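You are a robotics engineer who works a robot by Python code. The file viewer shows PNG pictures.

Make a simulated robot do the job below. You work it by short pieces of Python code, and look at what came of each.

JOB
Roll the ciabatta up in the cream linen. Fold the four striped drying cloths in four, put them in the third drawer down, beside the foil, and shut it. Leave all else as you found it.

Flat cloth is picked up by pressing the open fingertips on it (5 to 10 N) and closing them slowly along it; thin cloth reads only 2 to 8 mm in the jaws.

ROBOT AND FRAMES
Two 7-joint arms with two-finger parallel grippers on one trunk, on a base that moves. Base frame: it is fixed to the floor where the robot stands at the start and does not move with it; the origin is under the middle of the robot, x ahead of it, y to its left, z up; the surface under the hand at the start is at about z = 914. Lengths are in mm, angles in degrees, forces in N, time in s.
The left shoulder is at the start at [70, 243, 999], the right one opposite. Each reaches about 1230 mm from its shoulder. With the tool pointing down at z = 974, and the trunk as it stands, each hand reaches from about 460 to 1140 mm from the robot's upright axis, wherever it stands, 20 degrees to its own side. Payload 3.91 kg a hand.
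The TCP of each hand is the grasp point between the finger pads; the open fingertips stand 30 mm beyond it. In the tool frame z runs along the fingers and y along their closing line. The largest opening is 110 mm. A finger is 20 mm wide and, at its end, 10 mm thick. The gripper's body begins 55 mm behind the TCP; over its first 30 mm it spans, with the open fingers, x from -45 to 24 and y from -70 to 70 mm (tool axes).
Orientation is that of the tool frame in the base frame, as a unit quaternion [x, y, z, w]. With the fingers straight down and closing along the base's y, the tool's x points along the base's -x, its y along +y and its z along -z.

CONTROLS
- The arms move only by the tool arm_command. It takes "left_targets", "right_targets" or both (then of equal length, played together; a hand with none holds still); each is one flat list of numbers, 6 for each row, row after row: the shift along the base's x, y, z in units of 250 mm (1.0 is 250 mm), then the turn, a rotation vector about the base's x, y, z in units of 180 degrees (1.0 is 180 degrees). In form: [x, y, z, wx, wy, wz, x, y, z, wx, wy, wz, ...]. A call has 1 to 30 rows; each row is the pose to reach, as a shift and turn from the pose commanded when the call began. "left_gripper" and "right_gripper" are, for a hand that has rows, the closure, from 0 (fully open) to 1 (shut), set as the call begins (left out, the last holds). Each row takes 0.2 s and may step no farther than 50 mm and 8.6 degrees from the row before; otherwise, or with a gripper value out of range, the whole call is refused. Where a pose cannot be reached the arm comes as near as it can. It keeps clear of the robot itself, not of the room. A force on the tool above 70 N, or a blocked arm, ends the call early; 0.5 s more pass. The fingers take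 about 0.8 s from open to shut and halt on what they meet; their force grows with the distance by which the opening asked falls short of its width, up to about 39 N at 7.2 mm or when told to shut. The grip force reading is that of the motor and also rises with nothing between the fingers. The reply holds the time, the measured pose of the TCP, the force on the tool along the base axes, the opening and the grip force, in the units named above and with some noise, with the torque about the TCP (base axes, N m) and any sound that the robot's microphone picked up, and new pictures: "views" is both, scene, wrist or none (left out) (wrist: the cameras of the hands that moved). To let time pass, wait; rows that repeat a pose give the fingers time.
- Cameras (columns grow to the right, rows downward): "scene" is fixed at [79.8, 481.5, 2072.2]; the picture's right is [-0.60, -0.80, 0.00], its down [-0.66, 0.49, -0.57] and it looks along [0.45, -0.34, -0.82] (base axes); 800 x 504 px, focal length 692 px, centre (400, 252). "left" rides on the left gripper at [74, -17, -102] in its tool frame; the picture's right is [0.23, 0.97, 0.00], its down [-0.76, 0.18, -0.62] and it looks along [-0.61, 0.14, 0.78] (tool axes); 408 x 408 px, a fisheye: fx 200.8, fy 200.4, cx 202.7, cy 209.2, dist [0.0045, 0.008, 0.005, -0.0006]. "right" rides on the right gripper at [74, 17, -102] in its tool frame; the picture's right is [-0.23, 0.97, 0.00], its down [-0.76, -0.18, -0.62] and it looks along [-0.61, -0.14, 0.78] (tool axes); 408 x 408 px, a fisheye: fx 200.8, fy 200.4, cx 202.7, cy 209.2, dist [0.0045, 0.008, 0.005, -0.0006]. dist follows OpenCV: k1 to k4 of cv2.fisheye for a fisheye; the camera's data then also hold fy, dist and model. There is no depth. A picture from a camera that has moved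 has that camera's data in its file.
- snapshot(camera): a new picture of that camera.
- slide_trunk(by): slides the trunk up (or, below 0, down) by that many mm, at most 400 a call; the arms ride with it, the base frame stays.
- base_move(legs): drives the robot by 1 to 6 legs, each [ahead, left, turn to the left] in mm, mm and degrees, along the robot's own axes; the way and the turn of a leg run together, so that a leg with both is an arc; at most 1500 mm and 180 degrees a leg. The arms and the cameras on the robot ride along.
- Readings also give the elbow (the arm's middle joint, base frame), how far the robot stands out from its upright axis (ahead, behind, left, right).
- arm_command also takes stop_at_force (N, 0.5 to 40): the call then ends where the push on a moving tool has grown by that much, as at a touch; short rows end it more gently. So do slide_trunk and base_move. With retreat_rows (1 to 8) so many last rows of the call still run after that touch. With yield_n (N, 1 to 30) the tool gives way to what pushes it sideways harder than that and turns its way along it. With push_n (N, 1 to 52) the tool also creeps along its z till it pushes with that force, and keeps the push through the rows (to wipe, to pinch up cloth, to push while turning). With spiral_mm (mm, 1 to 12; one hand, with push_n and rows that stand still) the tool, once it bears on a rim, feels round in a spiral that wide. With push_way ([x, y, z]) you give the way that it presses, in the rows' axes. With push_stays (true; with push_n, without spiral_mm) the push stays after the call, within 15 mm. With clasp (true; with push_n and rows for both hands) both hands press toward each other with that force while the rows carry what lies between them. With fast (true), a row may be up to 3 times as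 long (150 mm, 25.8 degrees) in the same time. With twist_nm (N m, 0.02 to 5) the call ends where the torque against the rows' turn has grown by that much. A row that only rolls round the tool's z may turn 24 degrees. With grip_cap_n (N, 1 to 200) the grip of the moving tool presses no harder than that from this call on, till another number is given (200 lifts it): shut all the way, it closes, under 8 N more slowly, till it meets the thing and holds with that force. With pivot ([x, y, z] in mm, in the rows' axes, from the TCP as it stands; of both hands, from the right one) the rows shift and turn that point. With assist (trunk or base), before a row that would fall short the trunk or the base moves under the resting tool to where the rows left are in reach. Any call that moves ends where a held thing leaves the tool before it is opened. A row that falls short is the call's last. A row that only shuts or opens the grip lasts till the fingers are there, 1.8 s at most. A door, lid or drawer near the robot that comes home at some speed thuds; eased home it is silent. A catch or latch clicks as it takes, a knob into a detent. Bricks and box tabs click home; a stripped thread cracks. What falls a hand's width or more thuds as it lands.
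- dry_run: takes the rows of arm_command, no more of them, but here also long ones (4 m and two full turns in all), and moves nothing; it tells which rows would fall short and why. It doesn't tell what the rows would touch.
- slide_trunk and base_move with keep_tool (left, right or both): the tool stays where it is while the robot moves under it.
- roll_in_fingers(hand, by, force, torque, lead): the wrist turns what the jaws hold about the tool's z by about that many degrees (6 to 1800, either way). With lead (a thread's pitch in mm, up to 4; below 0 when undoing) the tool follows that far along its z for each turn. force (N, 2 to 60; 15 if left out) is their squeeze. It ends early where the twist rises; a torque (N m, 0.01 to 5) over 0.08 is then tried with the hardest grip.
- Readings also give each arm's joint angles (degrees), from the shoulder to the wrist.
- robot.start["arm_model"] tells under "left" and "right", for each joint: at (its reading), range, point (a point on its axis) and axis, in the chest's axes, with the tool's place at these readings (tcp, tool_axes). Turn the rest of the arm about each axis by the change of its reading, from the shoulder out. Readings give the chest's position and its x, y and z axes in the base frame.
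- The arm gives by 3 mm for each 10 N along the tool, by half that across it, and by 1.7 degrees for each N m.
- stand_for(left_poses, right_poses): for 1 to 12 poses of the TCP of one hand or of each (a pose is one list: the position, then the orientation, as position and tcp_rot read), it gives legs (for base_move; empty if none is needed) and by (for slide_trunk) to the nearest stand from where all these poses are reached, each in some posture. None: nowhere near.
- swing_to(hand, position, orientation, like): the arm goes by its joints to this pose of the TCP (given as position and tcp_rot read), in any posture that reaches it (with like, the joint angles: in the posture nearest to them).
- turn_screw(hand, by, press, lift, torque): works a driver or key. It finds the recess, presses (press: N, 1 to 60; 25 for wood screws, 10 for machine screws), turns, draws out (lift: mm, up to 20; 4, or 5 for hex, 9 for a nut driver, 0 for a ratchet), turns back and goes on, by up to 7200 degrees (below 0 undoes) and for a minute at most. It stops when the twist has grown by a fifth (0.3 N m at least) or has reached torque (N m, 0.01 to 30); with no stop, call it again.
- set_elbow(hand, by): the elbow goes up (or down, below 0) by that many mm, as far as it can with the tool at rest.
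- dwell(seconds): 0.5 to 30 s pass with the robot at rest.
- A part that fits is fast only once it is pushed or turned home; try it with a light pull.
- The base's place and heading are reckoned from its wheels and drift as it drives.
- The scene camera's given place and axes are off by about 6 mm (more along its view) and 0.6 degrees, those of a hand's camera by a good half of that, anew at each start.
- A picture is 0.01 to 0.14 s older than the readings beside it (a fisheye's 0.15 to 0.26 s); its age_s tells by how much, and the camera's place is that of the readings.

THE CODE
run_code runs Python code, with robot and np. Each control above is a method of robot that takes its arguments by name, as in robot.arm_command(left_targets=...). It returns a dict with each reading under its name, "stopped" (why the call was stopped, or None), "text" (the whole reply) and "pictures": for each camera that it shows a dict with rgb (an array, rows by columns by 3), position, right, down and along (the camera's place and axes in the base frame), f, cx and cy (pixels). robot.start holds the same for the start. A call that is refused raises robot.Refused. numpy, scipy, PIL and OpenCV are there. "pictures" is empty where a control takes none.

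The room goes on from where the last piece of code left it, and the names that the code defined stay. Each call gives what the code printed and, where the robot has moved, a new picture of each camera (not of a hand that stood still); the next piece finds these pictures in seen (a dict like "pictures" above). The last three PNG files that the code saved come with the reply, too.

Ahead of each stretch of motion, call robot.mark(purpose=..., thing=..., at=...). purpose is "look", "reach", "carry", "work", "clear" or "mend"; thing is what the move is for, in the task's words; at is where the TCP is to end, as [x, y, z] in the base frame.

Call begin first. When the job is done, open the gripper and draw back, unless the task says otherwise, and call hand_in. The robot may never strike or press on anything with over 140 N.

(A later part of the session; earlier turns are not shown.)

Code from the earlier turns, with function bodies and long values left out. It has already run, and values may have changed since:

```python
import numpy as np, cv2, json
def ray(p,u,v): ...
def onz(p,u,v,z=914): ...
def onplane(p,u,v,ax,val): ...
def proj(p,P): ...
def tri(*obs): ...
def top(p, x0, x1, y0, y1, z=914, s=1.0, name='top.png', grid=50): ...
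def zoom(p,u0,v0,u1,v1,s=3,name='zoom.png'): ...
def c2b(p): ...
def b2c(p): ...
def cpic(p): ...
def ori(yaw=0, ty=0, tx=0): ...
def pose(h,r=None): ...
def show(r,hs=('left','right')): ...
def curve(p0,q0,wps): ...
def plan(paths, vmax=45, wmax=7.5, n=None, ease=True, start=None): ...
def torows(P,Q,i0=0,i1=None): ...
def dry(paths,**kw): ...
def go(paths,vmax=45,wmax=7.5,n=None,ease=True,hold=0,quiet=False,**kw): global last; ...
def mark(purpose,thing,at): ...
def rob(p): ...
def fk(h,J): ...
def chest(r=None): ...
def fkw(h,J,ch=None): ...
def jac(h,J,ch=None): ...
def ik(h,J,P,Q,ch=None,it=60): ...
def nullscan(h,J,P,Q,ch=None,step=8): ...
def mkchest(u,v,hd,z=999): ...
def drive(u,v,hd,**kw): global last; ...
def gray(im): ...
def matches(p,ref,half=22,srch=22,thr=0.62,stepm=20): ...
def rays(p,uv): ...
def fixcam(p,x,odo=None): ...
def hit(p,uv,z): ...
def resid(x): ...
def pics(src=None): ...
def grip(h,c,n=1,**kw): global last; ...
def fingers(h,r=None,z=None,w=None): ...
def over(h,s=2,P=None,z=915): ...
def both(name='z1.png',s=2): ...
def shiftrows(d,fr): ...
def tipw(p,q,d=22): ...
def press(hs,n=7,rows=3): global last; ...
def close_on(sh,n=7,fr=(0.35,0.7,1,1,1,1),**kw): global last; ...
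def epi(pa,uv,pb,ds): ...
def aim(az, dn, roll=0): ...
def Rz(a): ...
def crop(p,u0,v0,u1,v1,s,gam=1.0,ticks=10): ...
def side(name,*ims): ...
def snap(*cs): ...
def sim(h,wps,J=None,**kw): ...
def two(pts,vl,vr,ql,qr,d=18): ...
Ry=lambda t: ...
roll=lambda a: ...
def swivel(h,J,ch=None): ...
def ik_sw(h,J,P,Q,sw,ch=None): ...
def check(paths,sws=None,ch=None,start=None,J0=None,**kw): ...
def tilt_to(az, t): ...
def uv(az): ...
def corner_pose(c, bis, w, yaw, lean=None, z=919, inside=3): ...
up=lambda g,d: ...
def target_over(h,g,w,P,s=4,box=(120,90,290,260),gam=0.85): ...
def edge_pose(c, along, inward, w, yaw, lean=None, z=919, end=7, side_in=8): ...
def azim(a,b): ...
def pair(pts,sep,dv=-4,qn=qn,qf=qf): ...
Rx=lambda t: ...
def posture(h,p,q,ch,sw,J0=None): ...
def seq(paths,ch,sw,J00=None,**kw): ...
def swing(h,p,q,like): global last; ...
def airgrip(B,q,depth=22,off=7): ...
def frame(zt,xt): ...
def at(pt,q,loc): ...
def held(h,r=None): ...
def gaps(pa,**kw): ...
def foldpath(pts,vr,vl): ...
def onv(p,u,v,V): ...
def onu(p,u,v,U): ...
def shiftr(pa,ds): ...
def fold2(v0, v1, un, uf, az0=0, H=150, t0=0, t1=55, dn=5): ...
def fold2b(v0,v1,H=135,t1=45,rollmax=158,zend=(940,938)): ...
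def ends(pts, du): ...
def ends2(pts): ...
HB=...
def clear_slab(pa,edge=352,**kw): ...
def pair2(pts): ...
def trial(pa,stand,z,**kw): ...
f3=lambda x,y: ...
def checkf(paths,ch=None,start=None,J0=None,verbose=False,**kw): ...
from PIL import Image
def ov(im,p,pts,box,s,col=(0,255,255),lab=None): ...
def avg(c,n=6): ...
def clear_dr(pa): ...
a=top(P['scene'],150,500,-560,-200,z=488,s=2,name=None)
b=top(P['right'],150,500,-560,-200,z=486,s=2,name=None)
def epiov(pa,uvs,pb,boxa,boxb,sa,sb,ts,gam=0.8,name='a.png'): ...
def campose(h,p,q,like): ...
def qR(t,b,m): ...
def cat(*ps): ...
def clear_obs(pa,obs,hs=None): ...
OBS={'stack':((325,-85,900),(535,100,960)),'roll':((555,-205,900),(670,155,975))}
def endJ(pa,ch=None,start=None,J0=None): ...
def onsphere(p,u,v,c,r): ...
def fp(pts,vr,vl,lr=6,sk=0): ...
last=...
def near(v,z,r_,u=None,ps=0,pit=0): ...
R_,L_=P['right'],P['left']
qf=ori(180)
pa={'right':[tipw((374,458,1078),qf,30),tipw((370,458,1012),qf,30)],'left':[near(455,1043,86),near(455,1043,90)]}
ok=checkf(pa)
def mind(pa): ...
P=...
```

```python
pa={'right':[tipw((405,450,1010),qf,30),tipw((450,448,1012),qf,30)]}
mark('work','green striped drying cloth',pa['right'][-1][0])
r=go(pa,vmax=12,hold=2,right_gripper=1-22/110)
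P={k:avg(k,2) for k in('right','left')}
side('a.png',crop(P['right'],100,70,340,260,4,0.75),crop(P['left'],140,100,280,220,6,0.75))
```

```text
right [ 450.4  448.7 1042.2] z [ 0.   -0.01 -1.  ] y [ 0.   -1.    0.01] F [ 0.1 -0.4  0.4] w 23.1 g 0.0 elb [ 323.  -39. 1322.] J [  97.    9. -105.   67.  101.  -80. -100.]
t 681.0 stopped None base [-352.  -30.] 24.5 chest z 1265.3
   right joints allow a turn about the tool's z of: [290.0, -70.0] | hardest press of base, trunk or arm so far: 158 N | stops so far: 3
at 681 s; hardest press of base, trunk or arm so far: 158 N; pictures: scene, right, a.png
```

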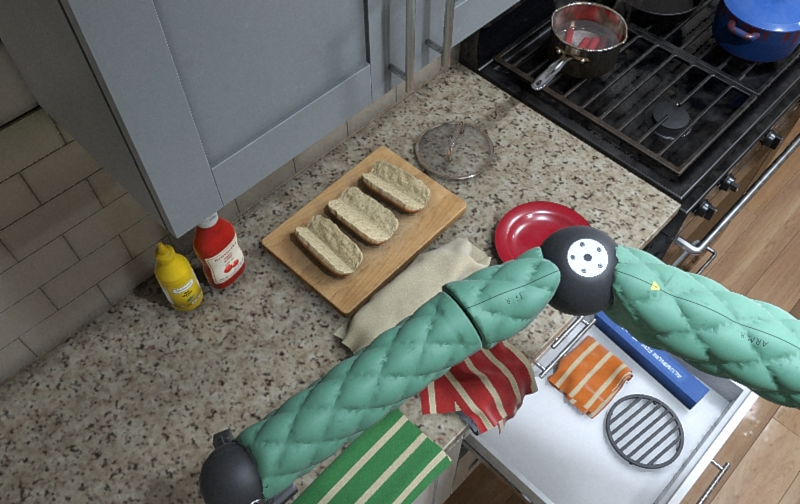

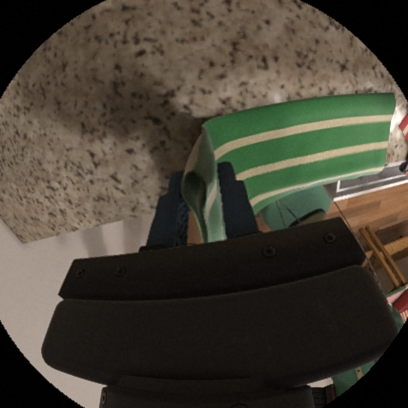

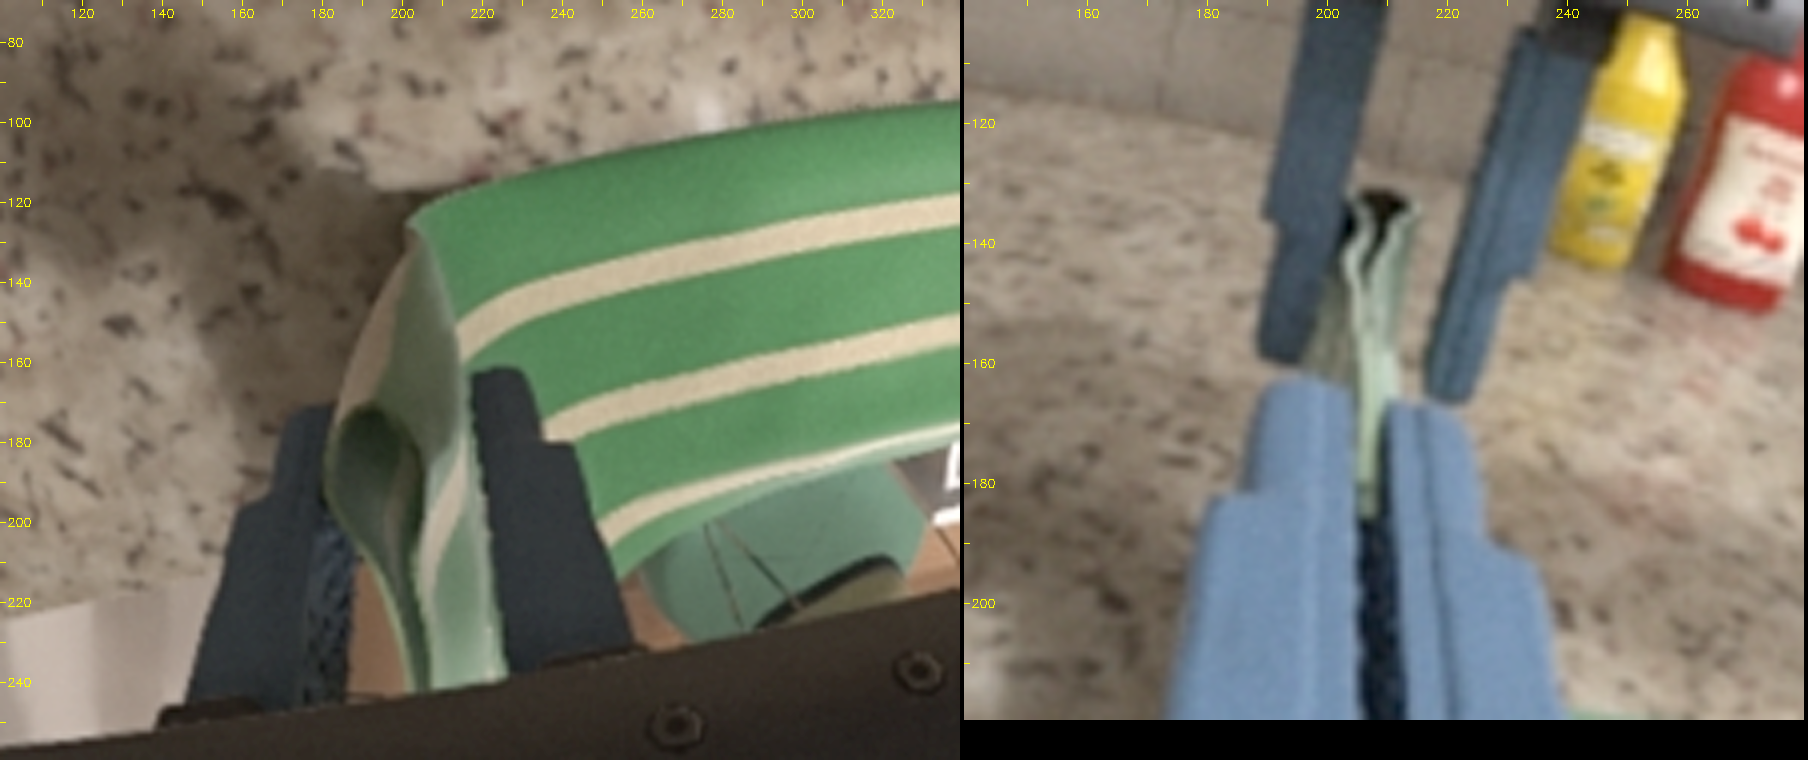

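```python
X,e=tri((P['right'],192,171),(P['left'],209,131)); print(X,e)
print('right end, scene:',[onz(P['scene'],*px,z=920).round() for px in[(398,409),(449,462)]])
a=top(P['right'],290,540,110,460,s=2.4,z=918,name=None); b=top(avg('scene',2),290,540,110,460,s=2.4,z=918,name=None); side('a.png',a,b)
```

```text
[ 473.   449.4 1043.7] [0.7, 0.7]
Traceback (most recent call last):
  File "code270", line 2, in <module>
    print('right end, scene:',[onz(P['scene'],*px,z=920).round() for px in[(398,409),(449,462)]])
                                   ~^^^^^^^^^
KeyError: 'scene'
at 681 s; hardest press of base, trunk or arm so far: 158 N; pictures: none, as the robot has not moved
```

```python
P['scene']=avg('scene',2)
a=top(P['right'],290,540,110,460,s=2.4,z=918,name=None); b=top(P['scene'],290,540,110,460,s=2.4,z=918,name=None); side('a.png',a,b)
```

```text
at 681 s; hardest press of base, trunk or arm so far: 158 N; pictures: a.png
```

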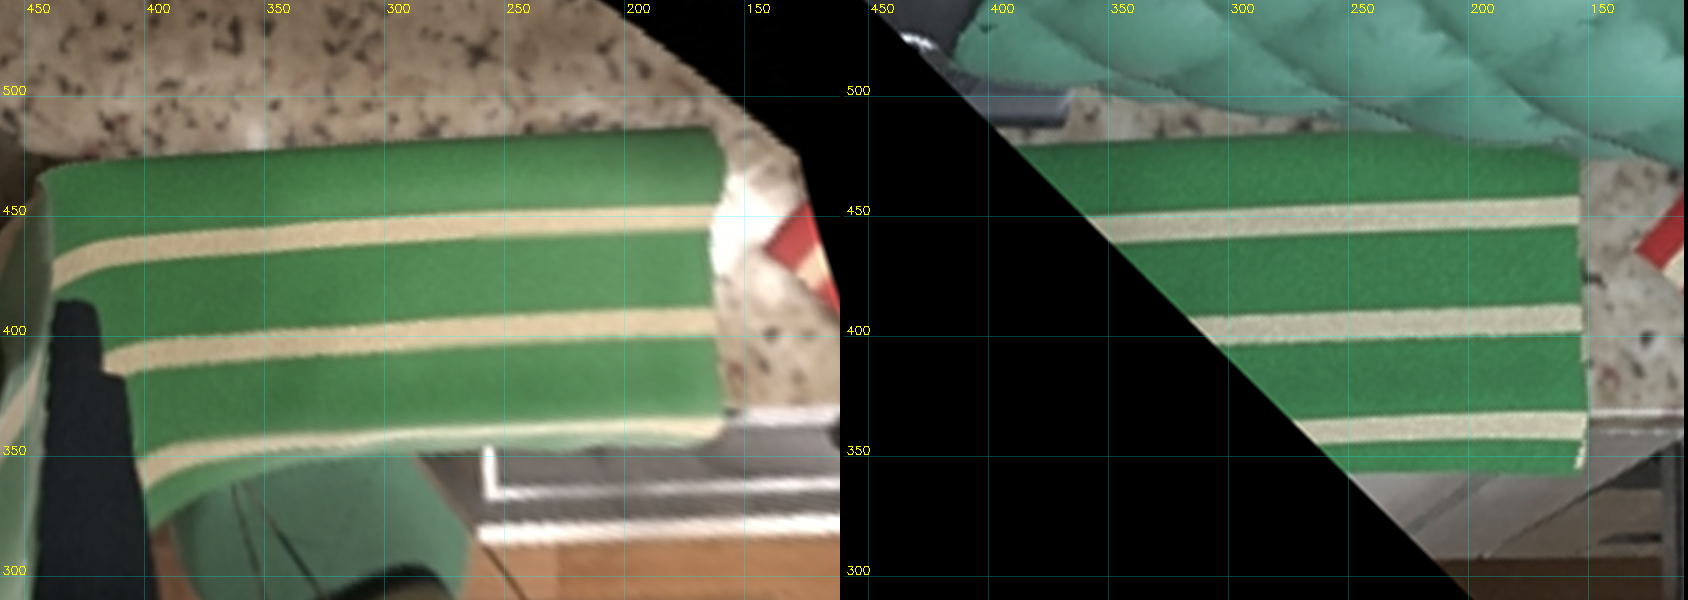

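```python
r=go({'right':[tipw((454,452,1021),qf,30)]},vmax=8,quiet=True)
grip('right',1,n=5,grip_cap_n=35)
def both2(pts,un,uf):
    L=[];Rr=[]
    for v,z,r_,ln,du,ex in pts:
        L.append(near(v,z,r_,u=un+du)); d=Rx(r_).apply([0,-1.,0])
        Rr.append(tipw(np.array([uf+du,v,z])+(12+ex)*d,Rx(ln)*qf,30))
    return {'left':L,'right':Rr}
pa=both2([(362,1048,104,10,3,0),(265,1025,125,20,7,0),(205,984,145,28,10,2),(185,955,155,32,11,3)],351.5,454)
ok=checkf(pa); c=min(clear_slab(pa),clear_obs(pa,OBS)); m=mind(pa)
if c>8 and m>25 and last['right_width']>2.2:
    mark('work','green striped drying cloth',pa['left'][-1][0])
    r=go(pa,vmax=22,hold=2)
    P={k:avg(k,2) for k in('right','left','scene')}
    side('a.png',top(P['right'],290,540,110,400,s=2.4,z=919,name=None),top(P['left'],290,540,110,400,s=2.4,z=919,name=None),top(P['scene'],290,540,110,330,s=2.4,z=920,name=None))
```

```text
right [ 454.5  451.8 1051.1] z [-0. -0. -1.] y [ 0. -1.  0.] F [ 0.   0.  -0.2] w 2.7 g 38.7 elb [ 321.  -37. 1323.] J [  97.    8. -104.   66.  102.  -80. -100.]
t 683.8 stopped None base [-352.  -30.] 24.5 chest z 1265.3
   right joints allow a turn about the tool's z of: [290.0, -70.0] | hardest press of base, trunk or arm so far: 158 N | stops so far: 3
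left free end [  67.   29. -103.  116.  -35.  -70. -142.] min [  58.   29. -103.  116.  -35.  -70. -142.] max [ 67.  53. -77. 121. -26. -40. -86.] elb [ -70.  619. 1065.] []
right free end [  87.   47. -100.  100.   94.  -47. -106.] min [  87.    8. -104.   64.   94.  -81. -106.] max [  97.   47. -100.  100.  102.  -47.  -98.] elb [ 330. -388. 1242.] []
left body clearance to the slab 72
right body clearance to the slab 70
left stack 55; left roll 275; right stack 24; right roll 43; 
hand to hand 77
left [332.9 184.8 954.1] z [1.   0.01 0.03] y [ 0.03 -0.43 -0.9 ] F [ 2.3 -1.8  1.7] w 2.6 g 39.0 elb [ -76.  620. 1069.] J [  67.   29. -103.  117.  -35.  -70. -142.]
right [464.5 181.9 974.3] z [ 0.    0.53 -0.85] y [-0.   -0.85 -0.53] F [ 0.3 -0.2  0.2] w 2.7 g 39.1 elb [ 327. -396. 1248.] J [  89.   47. -101.  102.   94.  -46. -104.]
t 688.1 stopped None base [-352.  -30.] 24.5 chest z 1263.6
   left joints allow a turn about the tool's z of: [70.0, -290.0] | right joints allow a turn about the tool's z of: [280.0, -60.0] | hardest press of base, trunk or arm so far: 158 N | stops so far: 3
at 688 s; hardest press of base, trunk or arm so far: 158 N; pictures: scene, right, left, a.png
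```

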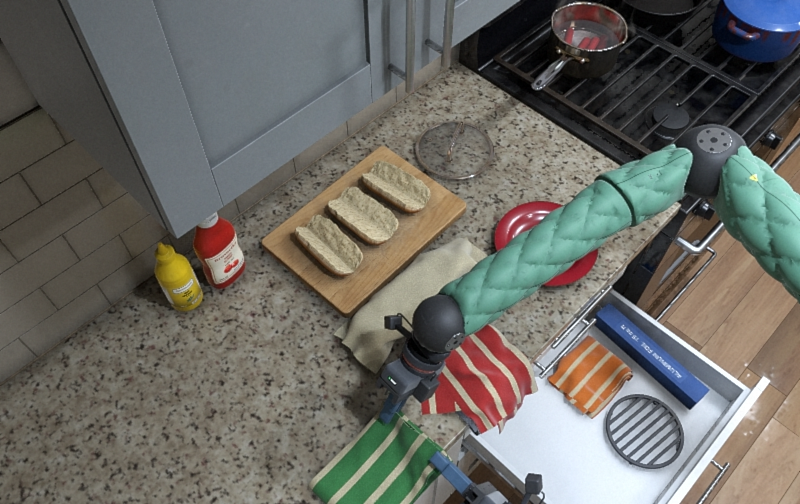

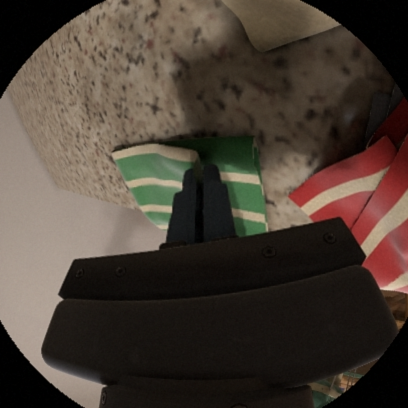

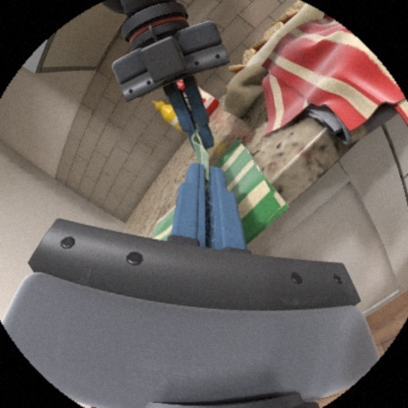

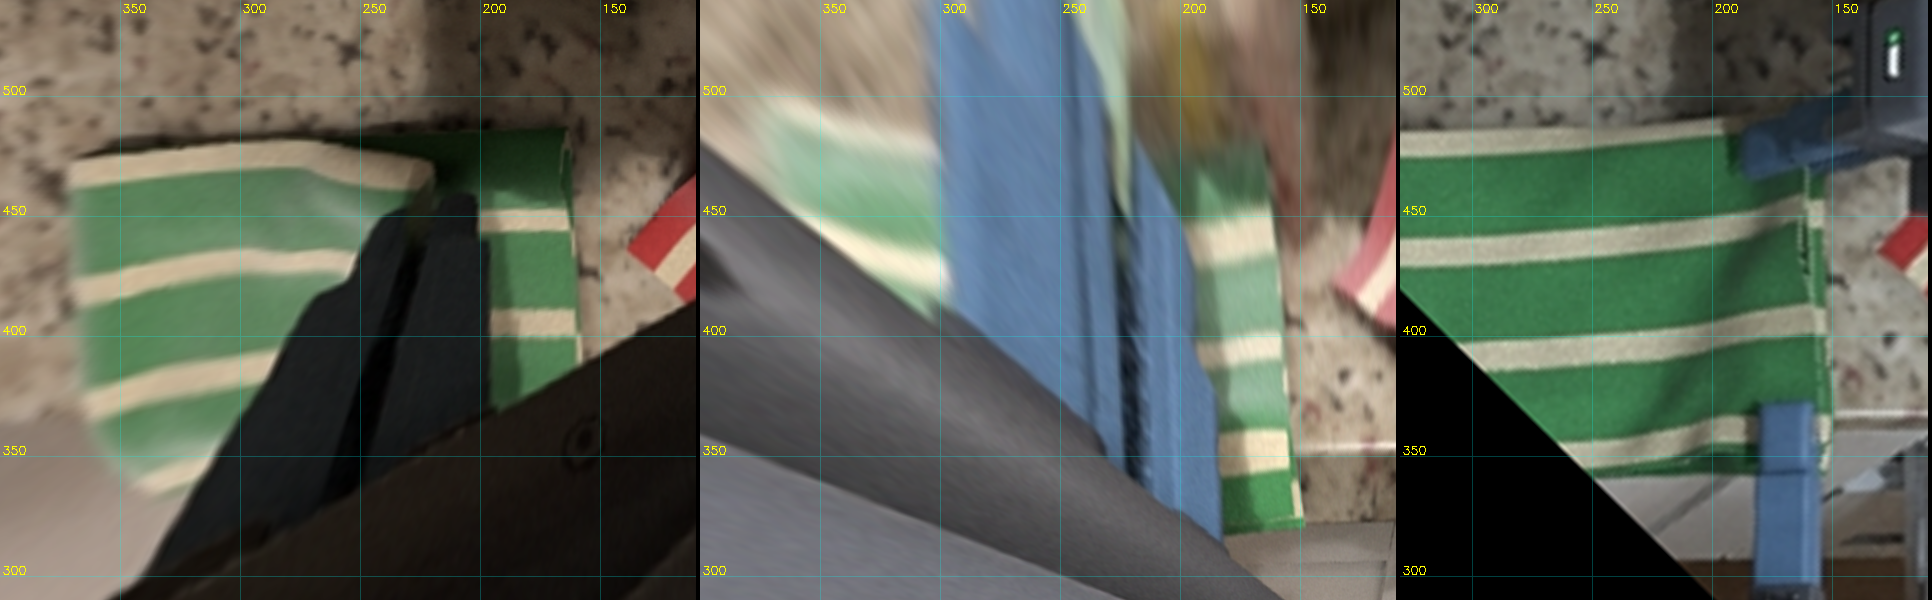

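```python
pa=both2([(176,941,158,33,11,3)],351.5,454)
pa['right']=[(pa['right'][0][0]+[0,0,2],pa['right'][0][1])]
c=clear_obs(pa,OBS)
r=go(pa,vmax=8,quiet=True)
mark('clear','green striped drying cloth',(280,200,950))
grip('left',1-16/110,n=3)
pl,ql=pose('left')
r=go({'left':[(pl+[-14,0,-3],ql),(pl+[-55,0,-3],ql)]},vmax=14,quiet=True)
grip('right',1-14/110,n=3)
pr,qr=pose('right'); zt=qr.apply([0,0,1.])
r=go({'right':[(pr-zt*14+[0,-8,0],qr),(pr-zt*34+[0,-10,0],qr),(pr+[-5,-20,110],Rx(18)*qf)]},vmax=20,hold=2)
P={k:avg(k,2) for k in('right','left','scene')}
side('a.png',top(P['right'],290,540,110,400,s=2.4,z=922,name=None),crop(P['left'],110,90,330,250,3.7,0.75),top(P['scene'],290,540,110,330,s=2.4,z=922,name=None))
```

```text
left stack 55; left roll 275; right stack 11; right roll 30; 
left [332.4 176.1 940.1] z [1.   0.01 0.03] y [ 0.04 -0.37 -0.93] F [ 2.4 -1.9  1.6] w 15.6 g 0.0 elb [ -69.  611. 1066.] J [  67.   28. -104.  116.  -37.  -71. -144.]
t 690.3 stopped None base [-352.  -30.] 24.5 chest z 1265.8
   left joints allow a turn about the tool's z of: [70.0, -290.0] | hardest press of base, trunk or arm so far: 158 N | stops so far: 3
right [464.6 173.9 962.4] z [-0.    0.54 -0.84] y [-0.   -0.84 -0.54] F [ 0.1 -0.6  0. ] w 13.8 g 0.1 elb [ 324. -403. 1240.] J [  87.   48. -101.  102.   94.  -45. -105.]
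t 692.8 stopped None base [-352.  -30.] 24.5 chest z 1265.2
   right joints allow a turn about the tool's z of: [280.0, -60.0] | hardest press of base, trunk or arm so far: 158 N | stops so far: 3
right [ 460.2  153.4 1072.4] z [-0.    0.31 -0.95] y [-0.   -0.95 -0.31] F [-0.  -0.2  0.1] w 13.8 g 0.1 elb [ 326. -391. 1318.] J [  98.   47. -102.  103.   97.  -65. -101.]
t 695.2 stopped None base [-352.  -30.] 24.5 chest z 1266.2
   right joints allow a turn about the tool's z of: [290.0, -70.0] | hardest press of base, trunk or arm so far: 158 N | stops so far: 3
at 695 s; hardest press of base, trunk or arm so far: 158 N; pictures: scene, right, left
```

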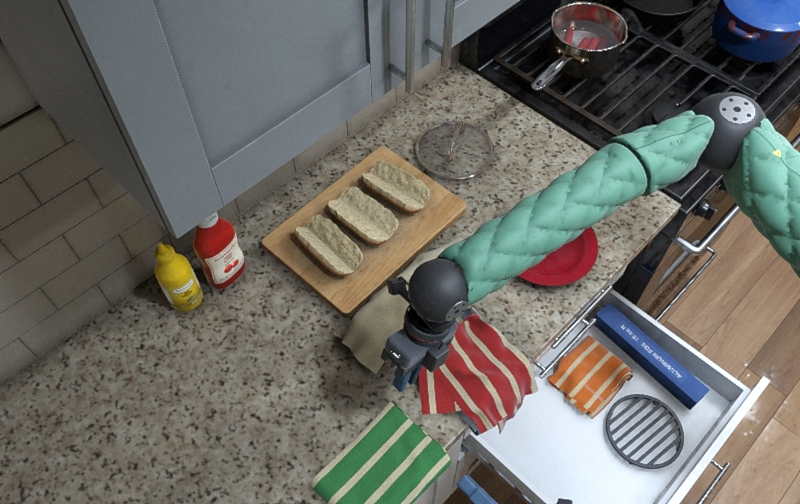

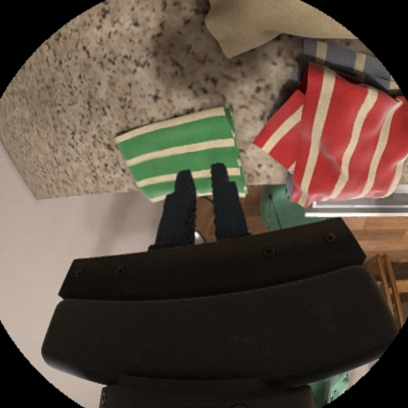

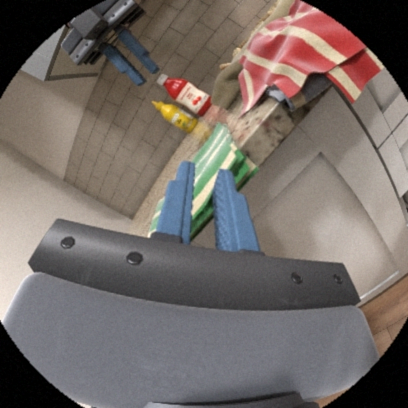

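```python
P={k:avg(k,3) for k in('right','left','scene')}
side('b.png',top(P['right'],290,570,-110,400,s=2.0,z=922,name=None),top(P['scene'],290,570,-110,330,s=2.0,z=922,name=None))
side('c.png',crop(P['left'],130,0,400,250,4,0.75))
```

```text
at 695 s; hardest press of base, trunk or arm so far: 158 N; pictures: b.png, c.png
```

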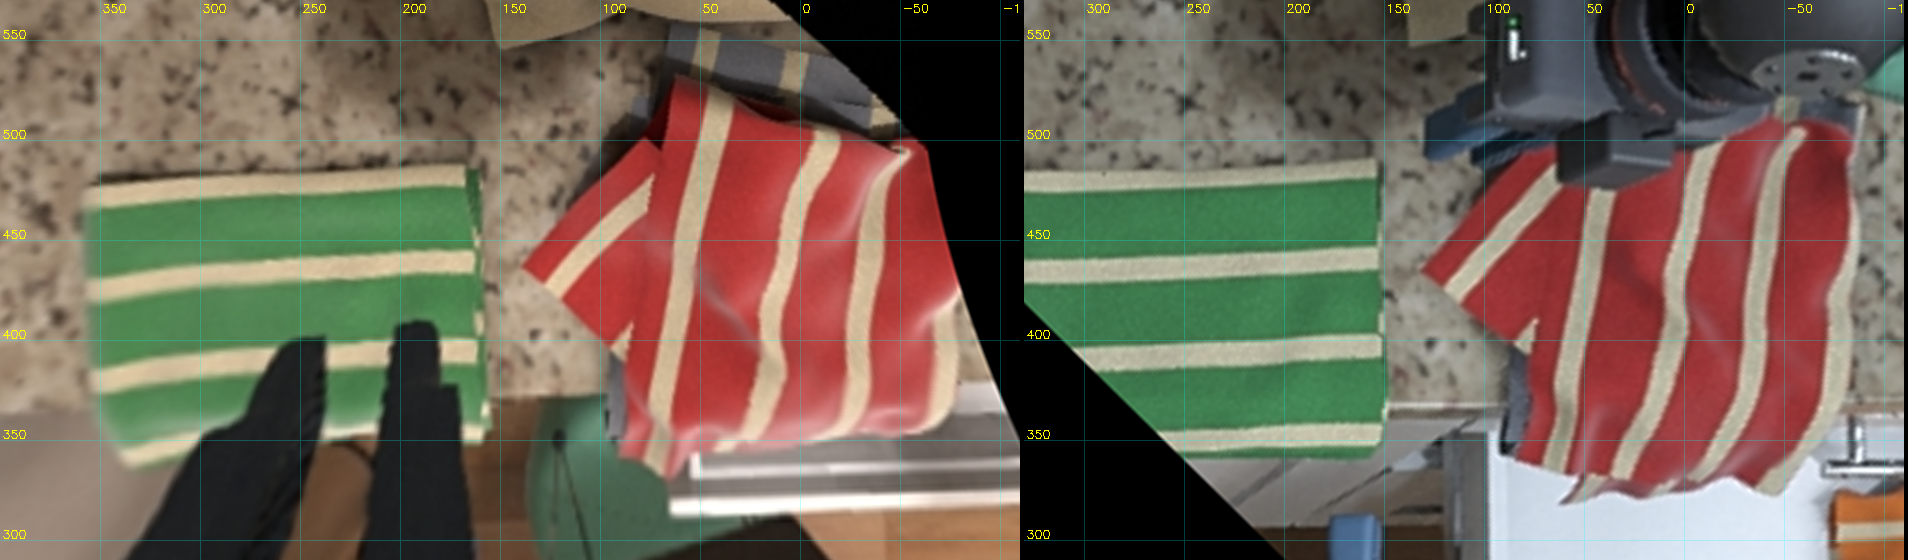

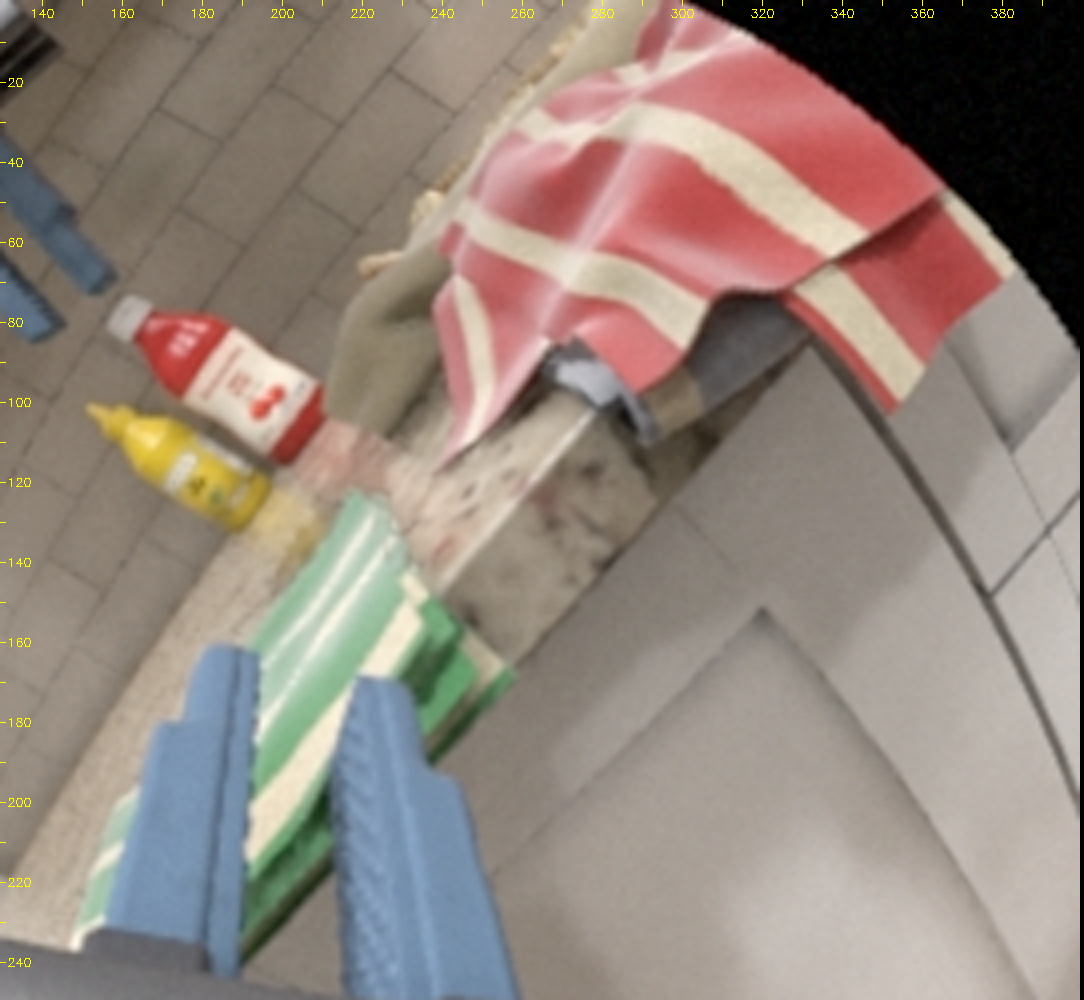

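```python
qa=aim(1.5,3,90); VG=256
pa={'right':[(np.array([400,190,1085.]),Rx(10)*Ry(-25)*ori(150)),(np.array([305,240,1030.]),aim(8,38,70)),tipw((300,VG,935),aim(4,12,90),30),tipw((316,VG,905),qa,30),tipw((346,VG,910),qa,30)],
    'left':[(np.array([250,290,975.]),aim(0,8,30)),(np.array([250,430,1030.]),aim(-5,20,-10)),(np.array([270,510,1080.]),aim(-10,32,-45)),(np.array([280,535,1100.]),aim(-10,36,-60)),(np.array([285,545,1110.]),aim(-10,38,-70))]}
ok=checkf(pa,verbose=True); clear_slab(pa,edge=360); mind(pa); clear_obs(pa,OBS)
```

```text
right free end [  85.   16. -125.  110.    3. -117.   38.] min [  83.   14. -125.  102.    3. -120. -102.] max [ 104.   46. -102.  123.   98.  -64.   39.] elb [ 343. -108. 1196.] ['J6']
[[  98   46 -102  102   98  -65 -102  332 -386 1313  460   94 1253]
 [ 102   44 -105  108   83  -64  -74  333 -373 1339  395  118 1261]
 [ 104   39 -108  115   66  -73  -40  342 -325 1359  307  163 1251]
 [ 100   32 -110  122   46  -85   -7  354 -258 1335  204  198 1192]
 [  94   24 -114  123   28 -101   17  358 -183 1283  128  223 1103]
 [  86   17 -120  118   10 -115   36  348 -122 1208   86  240  984]
 [  84   15 -125  110    3 -118   39  342 -103 1191  115  250  918]]
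left free end [ 84.  63. -87. 114.  66. -40. -84.] min [  64.   31. -106.  114.  -39.  -74. -144.] max [ 84.  64. -87. 129.  66. -33. -84.] elb [-326.  759. 1240.] []
[[  66   31 -106  121  -39  -74 -144  -89  625 1058   88  174  931]
 [  64   38 -102  125  -34  -69 -131 -146  663 1065   70  223  962]
 [  64   47  -95  128  -23  -58 -114 -220  706 1090   62  301 1009]
 [  66   56  -89  128   -5  -46 -101 -289  738 1135   68  394 1065]
 [  72   62  -87  125   19  -36  -94 -331  753 1183   80  474 1122]
 [  81   64  -89  119   49  -33  -95 -336  759 1225  110  536 1179]
 [  84   63  -87  114   65  -39  -86 -328  759 1239  135  569 1222]]
right body clearance to the slab 95
left body clearance to the slab 139
hand to hand 91
right stack 99; right roll 146; left stack 105; left roll 331;
at 695 s; hardest press of base, trunk or arm so far: 158 N; pictures: none, as the robot has not moved
```

```python
c0,A0=chest(); ch2=(c0+[0,0,150],A0); st={h:(pose(h)[0]+[0,0,150],pose(h)[1]) for h in('left','right')}
qa=aim(6,3,90)
pa={'right':[(np.array([400,185,1170.]),Rx(10)*Ry(-25)*ori(150)),(np.array([310,235,1060.]),aim(12,38,70)),tipw((300,VG,935),aim(8,12,90),30),tipw((316,VG,905),qa,30),tipw((346,VG,910),qa,30)],
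    'left':[(np.array([250,320,1110.]),aim(0,8,30)),(np.array([255,450,1140.]),aim(-5,20,-10)),(np.array([270,510,1170.]),aim(-10,32,-45)),(np.array([280,530,1180.]),aim(-10,36,-60)),(np.array([285,535,1185.]),aim(-10,38,-70))]}
checkf(pa,ch=ch2,start=st,verbose=True)
```

```text
right free end [  69.   17. -123.   98.  -13. -109.   37.] min [  68.   16. -124.   98.  -14. -112. -102.] max [ 100.   46. -102.  119.   98.  -63.   37.] elb [ 311. -132. 1210.] ['J6']
[[  98   46 -102  102   98  -65 -102  332 -386 1463  460   94 1403]
 [ 100   45 -106  109   81  -63  -73  335 -373 1475  395  115 1382]
 [  98   39 -110  115   60  -71  -37  348 -323 1468  308  157 1330]
 [  91   33 -112  119   35  -81   -7  358 -262 1408  210  185 1238]
 [  81   25 -116  117   13  -96   16  351 -196 1320  133  208 1120]
 [  71   19 -120  107   -7 -108   33  320 -147 1225   87  225  984]
 [  69   16 -124   98  -13 -110   37  309 -129 1205  116  233  918]]
left free end [ 81.  62. -92. 113.  57. -34. -78.] min [  64.   31. -106.  113.  -39.  -74. -144.] max [ 81.  63. -90. 126.  57. -29. -78.] elb [-318.  757. 1373.] []
[[  66   31 -106  121  -39  -74 -144  -89  625 1208   88  174 1081]
 [  64   40 -102  125  -35  -67 -130 -159  673 1220   70  242 1106]
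 [  64   50  -96  126  -25  -55 -111 -241  715 1247   62  331 1142]
 [  65   58  -91  125  -10  -42  -97 -302  740 1284   70  421 1183]
 [  71   62  -90  122   12  -33  -90 -329  752 1322   85  488 1226]
 [  79   63  -94  117   41  -29  -89 -329  757 1362  111  537 1270]
 [  81   62  -93  114   56  -34  -80 -320  757 1373  135  560 1299]]
at 695 s; hardest press of base, trunk or arm so far: 158 N; pictures: none, as the robot has not moved
```

```python
qa=aim(12,3,90)
pa['right']=[(np.array([400,185,1170.]),Rx(10)*Ry(-25)*ori(150)),(np.array([310,232,1060.]),aim(16,38,70)),tipw((298,VG-8,935),aim(14,12,90),30),tipw((314,VG-6,903),qa,30),tipw((344,VG,908),qa,30)]
ok=checkf(pa,ch=ch2,start=st)
if ok:
    mark('reach','folded green drying cloth',pa['right'][-1][0])
    last=robot.slide_trunk(by=150)
    m=mind(pa); c=clear_slab(pa,edge=360)
    if m>40 and c>40:
        r=go(pa,vmax=38,hold=1,right_gripper=1-64/110,left_gripper=1-46/110)
        P={k:avg(k,2) for k in('right',)}; p=P['right']
        im=crop(p,130,30,290,260,4,0.75); ov(im,p,[[362,v,z] for v in range(160,400,25) for z in(914,886)],(130,30),4); Image.fromarray(im).save('a.png')
```

```text
right free end [  68.   19. -123.  100.  -19. -104.   34.] min [  67.   19. -123.  100.  -20. -107. -102.] max [ 100.   46. -102.  120.   98.  -63.   34.] elb [ 312. -159. 1203.] []
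left free end [ 81.  62. -92. 113.  57. -34. -78.] min [  64.   31. -106.  113.  -39.  -74. -144.] max [ 81.  63. -90. 126.  57. -29. -78.] elb [-318.  757. 1373.] []
hand to hand 103
right body clearance to the slab 90
left body clearance to the slab 138
right [314.3 250.  911. ] z [ 0.98  0.2  -0.06] y [-0.06 -0.02 -1.  ] F [0.4 0.4 0.2] w 64.3 g 0.1 elb [ 298. -193. 1174.] J [  64.   23. -116.  101.  -25. -103.   29.]
left [ 284.5  534.6 1185.6] z [ 0.77 -0.14 -0.62] y [ 0.51 -0.44  0.74] F [ 1.8 -0.4  1.2] w 45.6 g 0.1 elb [-325.  758. 1371.] J [ 81.  62. -91. 115.  56. -36. -77.]
t 702.9 stopped None base [-352.  -30.] 24.5 chest z 1415.7
   left joints allow a turn about the tool's z of: [150.0, -320.0] | right joints allow a turn about the tool's z of: [190.0, -230.0] | hardest press of base, trunk or arm so far: 158 N | stops so far: 3
at 703 s; hardest press of base, trunk or arm so far: 158 N; pictures: scene, right, left, a.png
```

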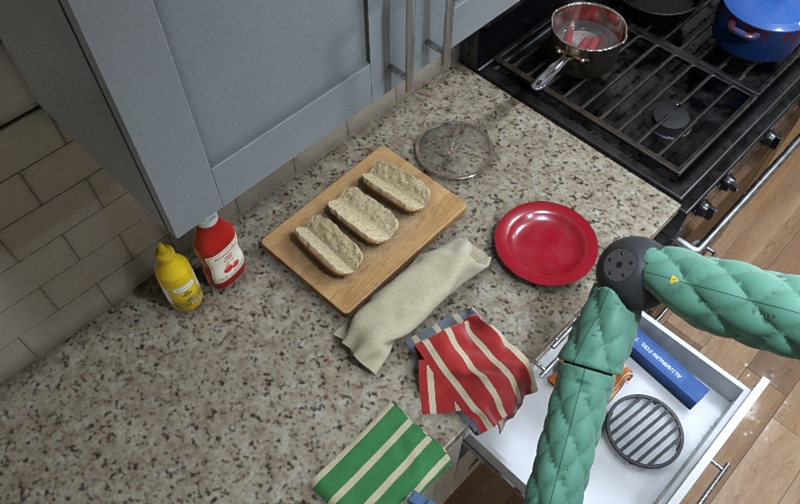

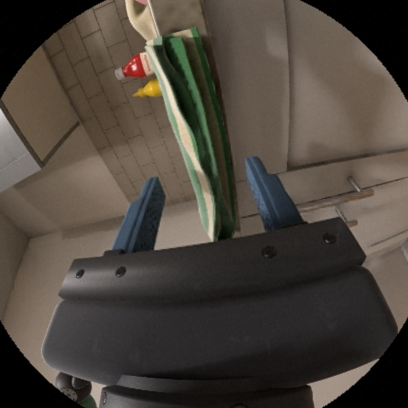

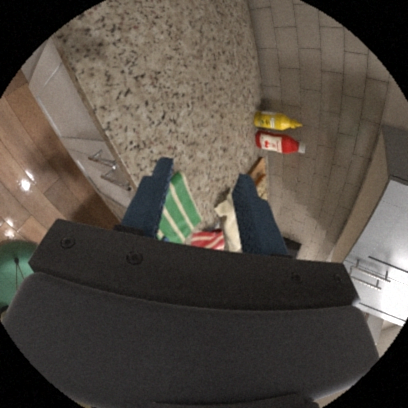

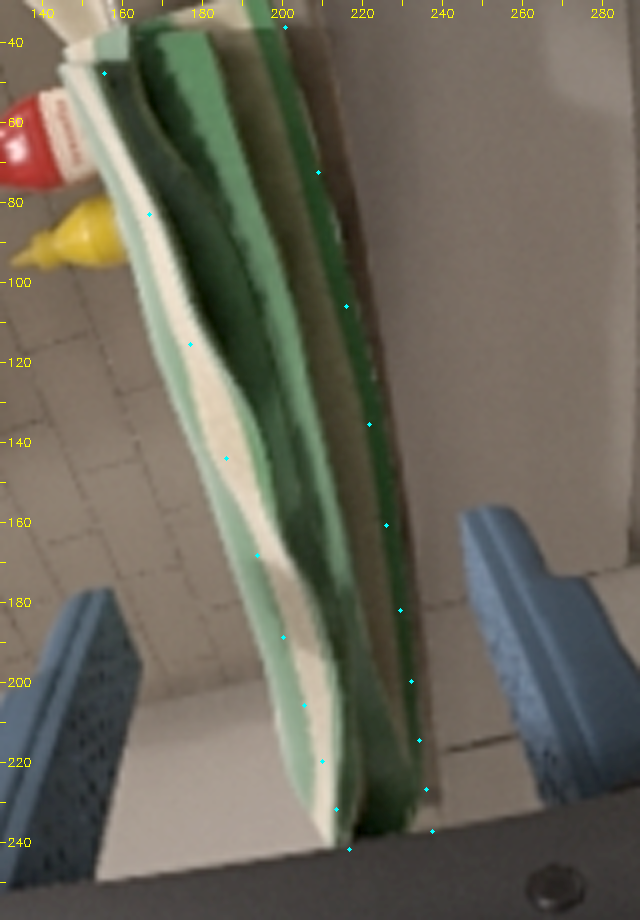

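```python
r=go({'right':[tipw((358,VG+3,910),qa,30),tipw((358,VG+3,917),qa,30)]},vmax=6,ease=False,stop_at_force=3,quiet=True)
d0=[-2,0,6] if r['stopped'] else [0,0,6]
last=robot.arm_command(right_targets=shiftrows(d0,(0.4,0.8,1,1,1,1,1,1)),right_gripper=1,grip_cap_n=35); show(last,['right'])
P={'right':avg('right',2)}; Image.fromarray(crop(P['right'],130,30,290,260,4,0.75)).save('a.png')
```

```text
right [328.5 252.6 924.4] z [ 0.98  0.21 -0.05] y [-0.05 -0.01 -1.  ] F [-0.4  0.1  0.6] w 13.3 g 32.9 elb [ 304. -196. 1184.] J [  65.   23. -116.  102.  -25. -102.   28.]
t 707.0 stopped None base [-352.  -30.] 24.5 chest z 1415.5
   right joints allow a turn about the tool's z of: [190.0, -230.0] | hardest press of base, trunk or arm so far: 158 N | stops so far: 3
at 707 s; hardest press of base, trunk or arm so far: 158 N; pictures: scene, right, a.png
```

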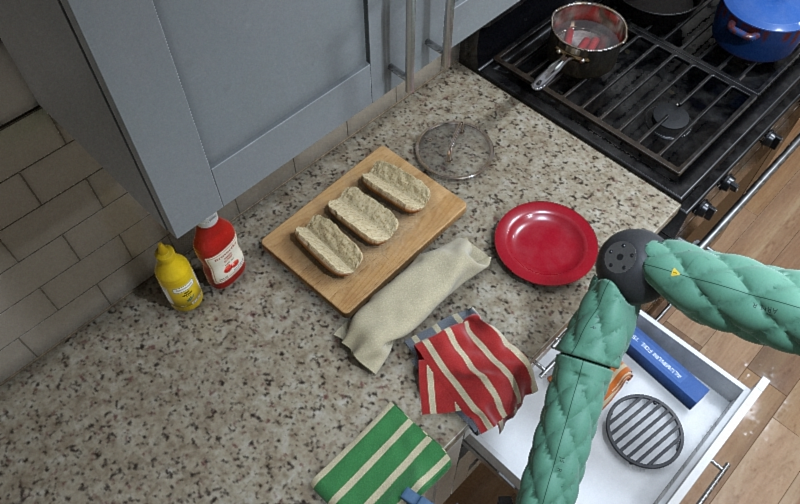

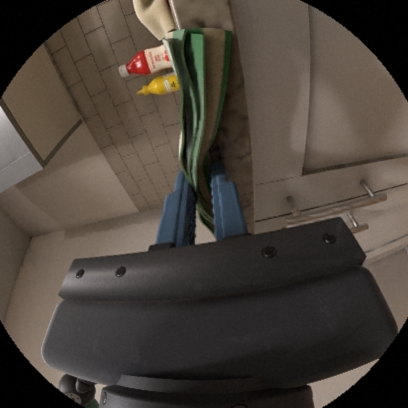

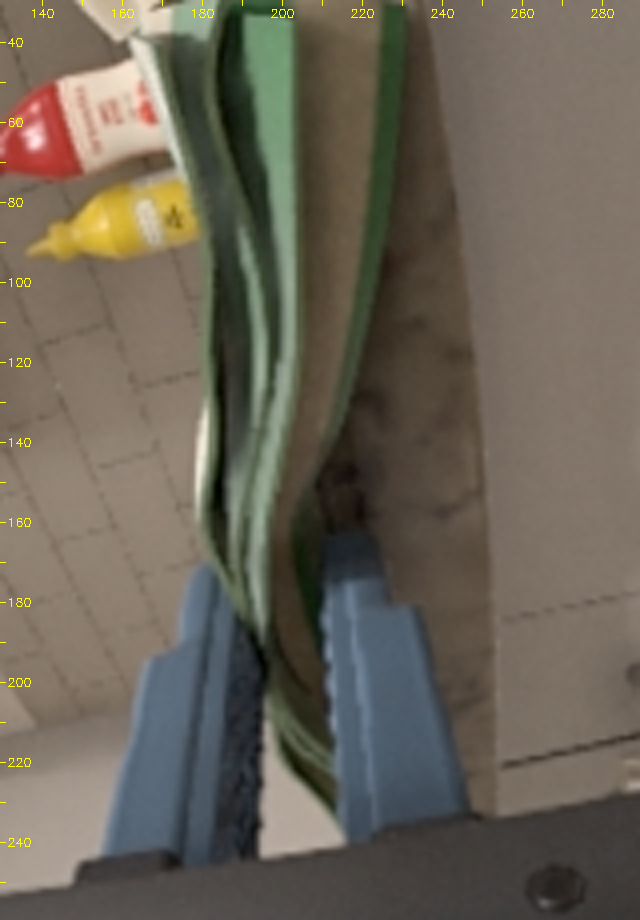

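```python
mark('mend','folded green drying cloth',pose('right')[0]+[-5,0,4])
last=robot.arm_command(right_targets=shiftrows([0,0,5],(0.6,1,1)),right_gripper=1-22/110)
last=robot.arm_command(right_targets=shiftrows([-6,-1,0],(0.5,1)))
P0={'right':avg('right',2)}
last=robot.arm_command(right_targets=shiftrows([0,0,-4],(0.3,0.7,1,1,1,1)),right_gripper=1,grip_cap_n=35); show(last,['right'])
P={'right':avg('right',2)}; side('a.png',crop(P0['right'],150,90,260,250,5,0.7),crop(P['right'],150,90,260,250,5,0.7))
```

```text
right [322.6 251.6 925.1] z [ 0.98  0.21 -0.04] y [-0.04 -0.01 -1.  ] F [0.3 0.4 0.1] w 4.1 g 37.1 elb [ 303. -197. 1181.] J [  64.   23. -116.  102.  -25. -102.   28.]
t 710.1 stopped None base [-352.  -30.] 24.5 chest z 1415.5
   right joints allow a turn about the tool's z of: [190.0, -230.0] | hardest press of base, trunk or arm so far: 158 N | stops so far: 3
at 710 s; hardest press of base, trunk or arm so far: 158 N; pictures: scene, right, a.png
```

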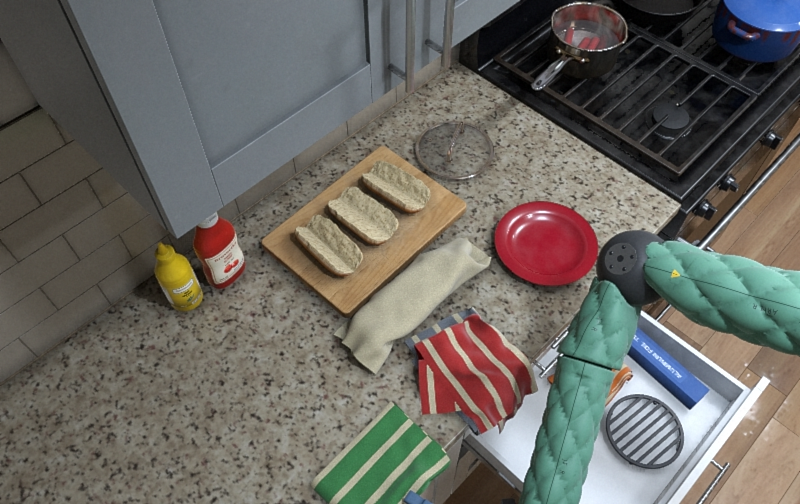

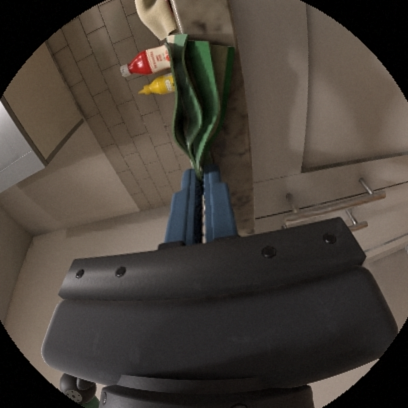

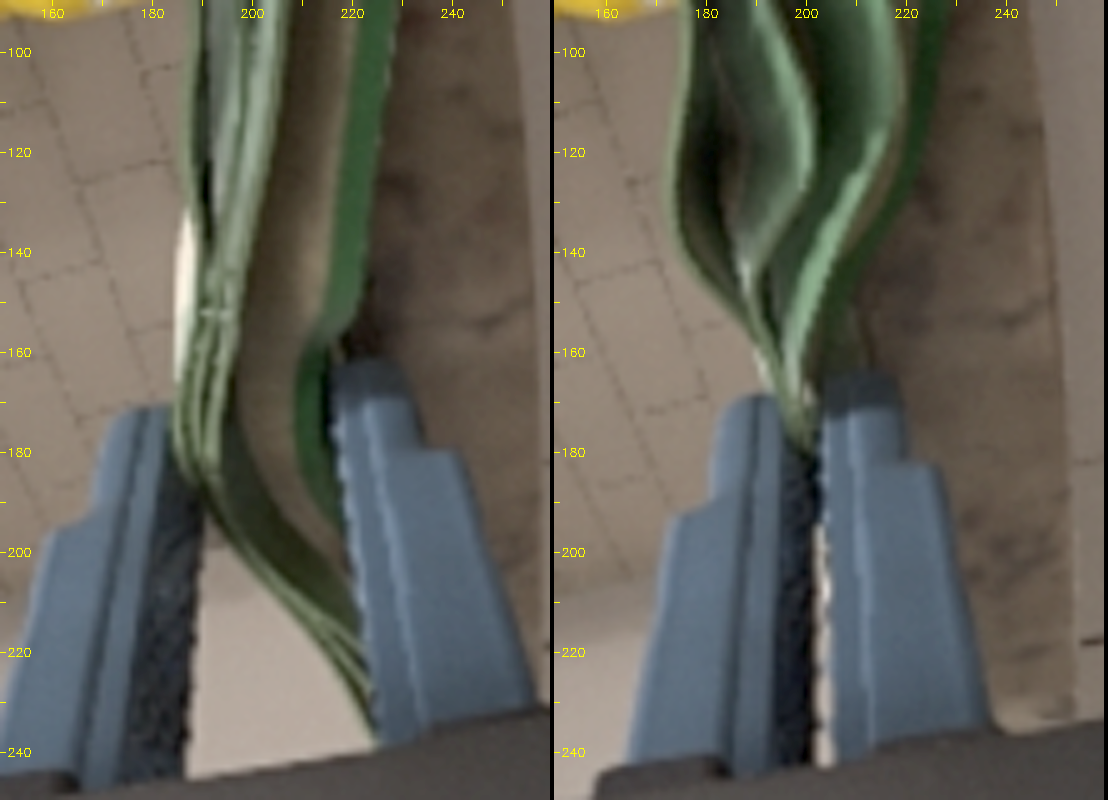

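```python
carry=[tipw((345,256,965),aim(13,9,90),30),tipw((325,250,1055),aim(17,28,90),30),tipw((245,190,1050),aim(19,34,90),30),tipw((222,-10,925),aim(16,38,90),30),tipw((250,-270,790),aim(13,38,90),30),tipw((305,-385,680),aim(12,34,90),30)]
ok=checkf({'right':carry}); c=clear_slab({'right':carry},edge=360); c2=clear_dr({'right':carry})
if ok and min(c,c2)>25:
    mark('carry','folded green drying cloth',tipw((275,-362,520),aim(12,52,90),30)[0])
    r=go({'right':carry},vmax=34,hold=2)
    P={k:avg(k,2) for k in('right','scene')}
    side('a.png',crop(P['right'],100,20,360,260,3,0.8),crop(P['scene'],520,290,720,450,4.5,0.8))
```

```text
right free end [  48.   71. -128.  101.  -46.  -60.   59.] min [  48.   23. -128.  101.  -46. -102.   15.] max [  73.   75. -103.  137.    8.  -60.   59.] elb [ 151. -614. 1265.] []
right body clearance to the slab 81
clear: handles, upper front, trivet, foil [ 68.  56. 179. 147.]
right [ 280.7 -389.9  697.4] z [ 0.81  0.18 -0.56] y [-0.55 -0.12 -0.83] F [-0.1 -0.2 -0.4] w 4.1 g 36.6 elb [ 129. -633. 1262.] J [  42.   73. -120.  102.  -48.  -58.   57.]
t 719.3 stopped None base [-352.  -30.] 24.5 chest z 1416.2
   right joints allow a turn about the tool's z of: [120.0, -230.0] | hardest press of base, trunk or arm so far: 158 N | stops so far: 3
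at 722 s; hardest press of base, trunk or arm so far: 158 N; pictures: scene, right, a.png
```

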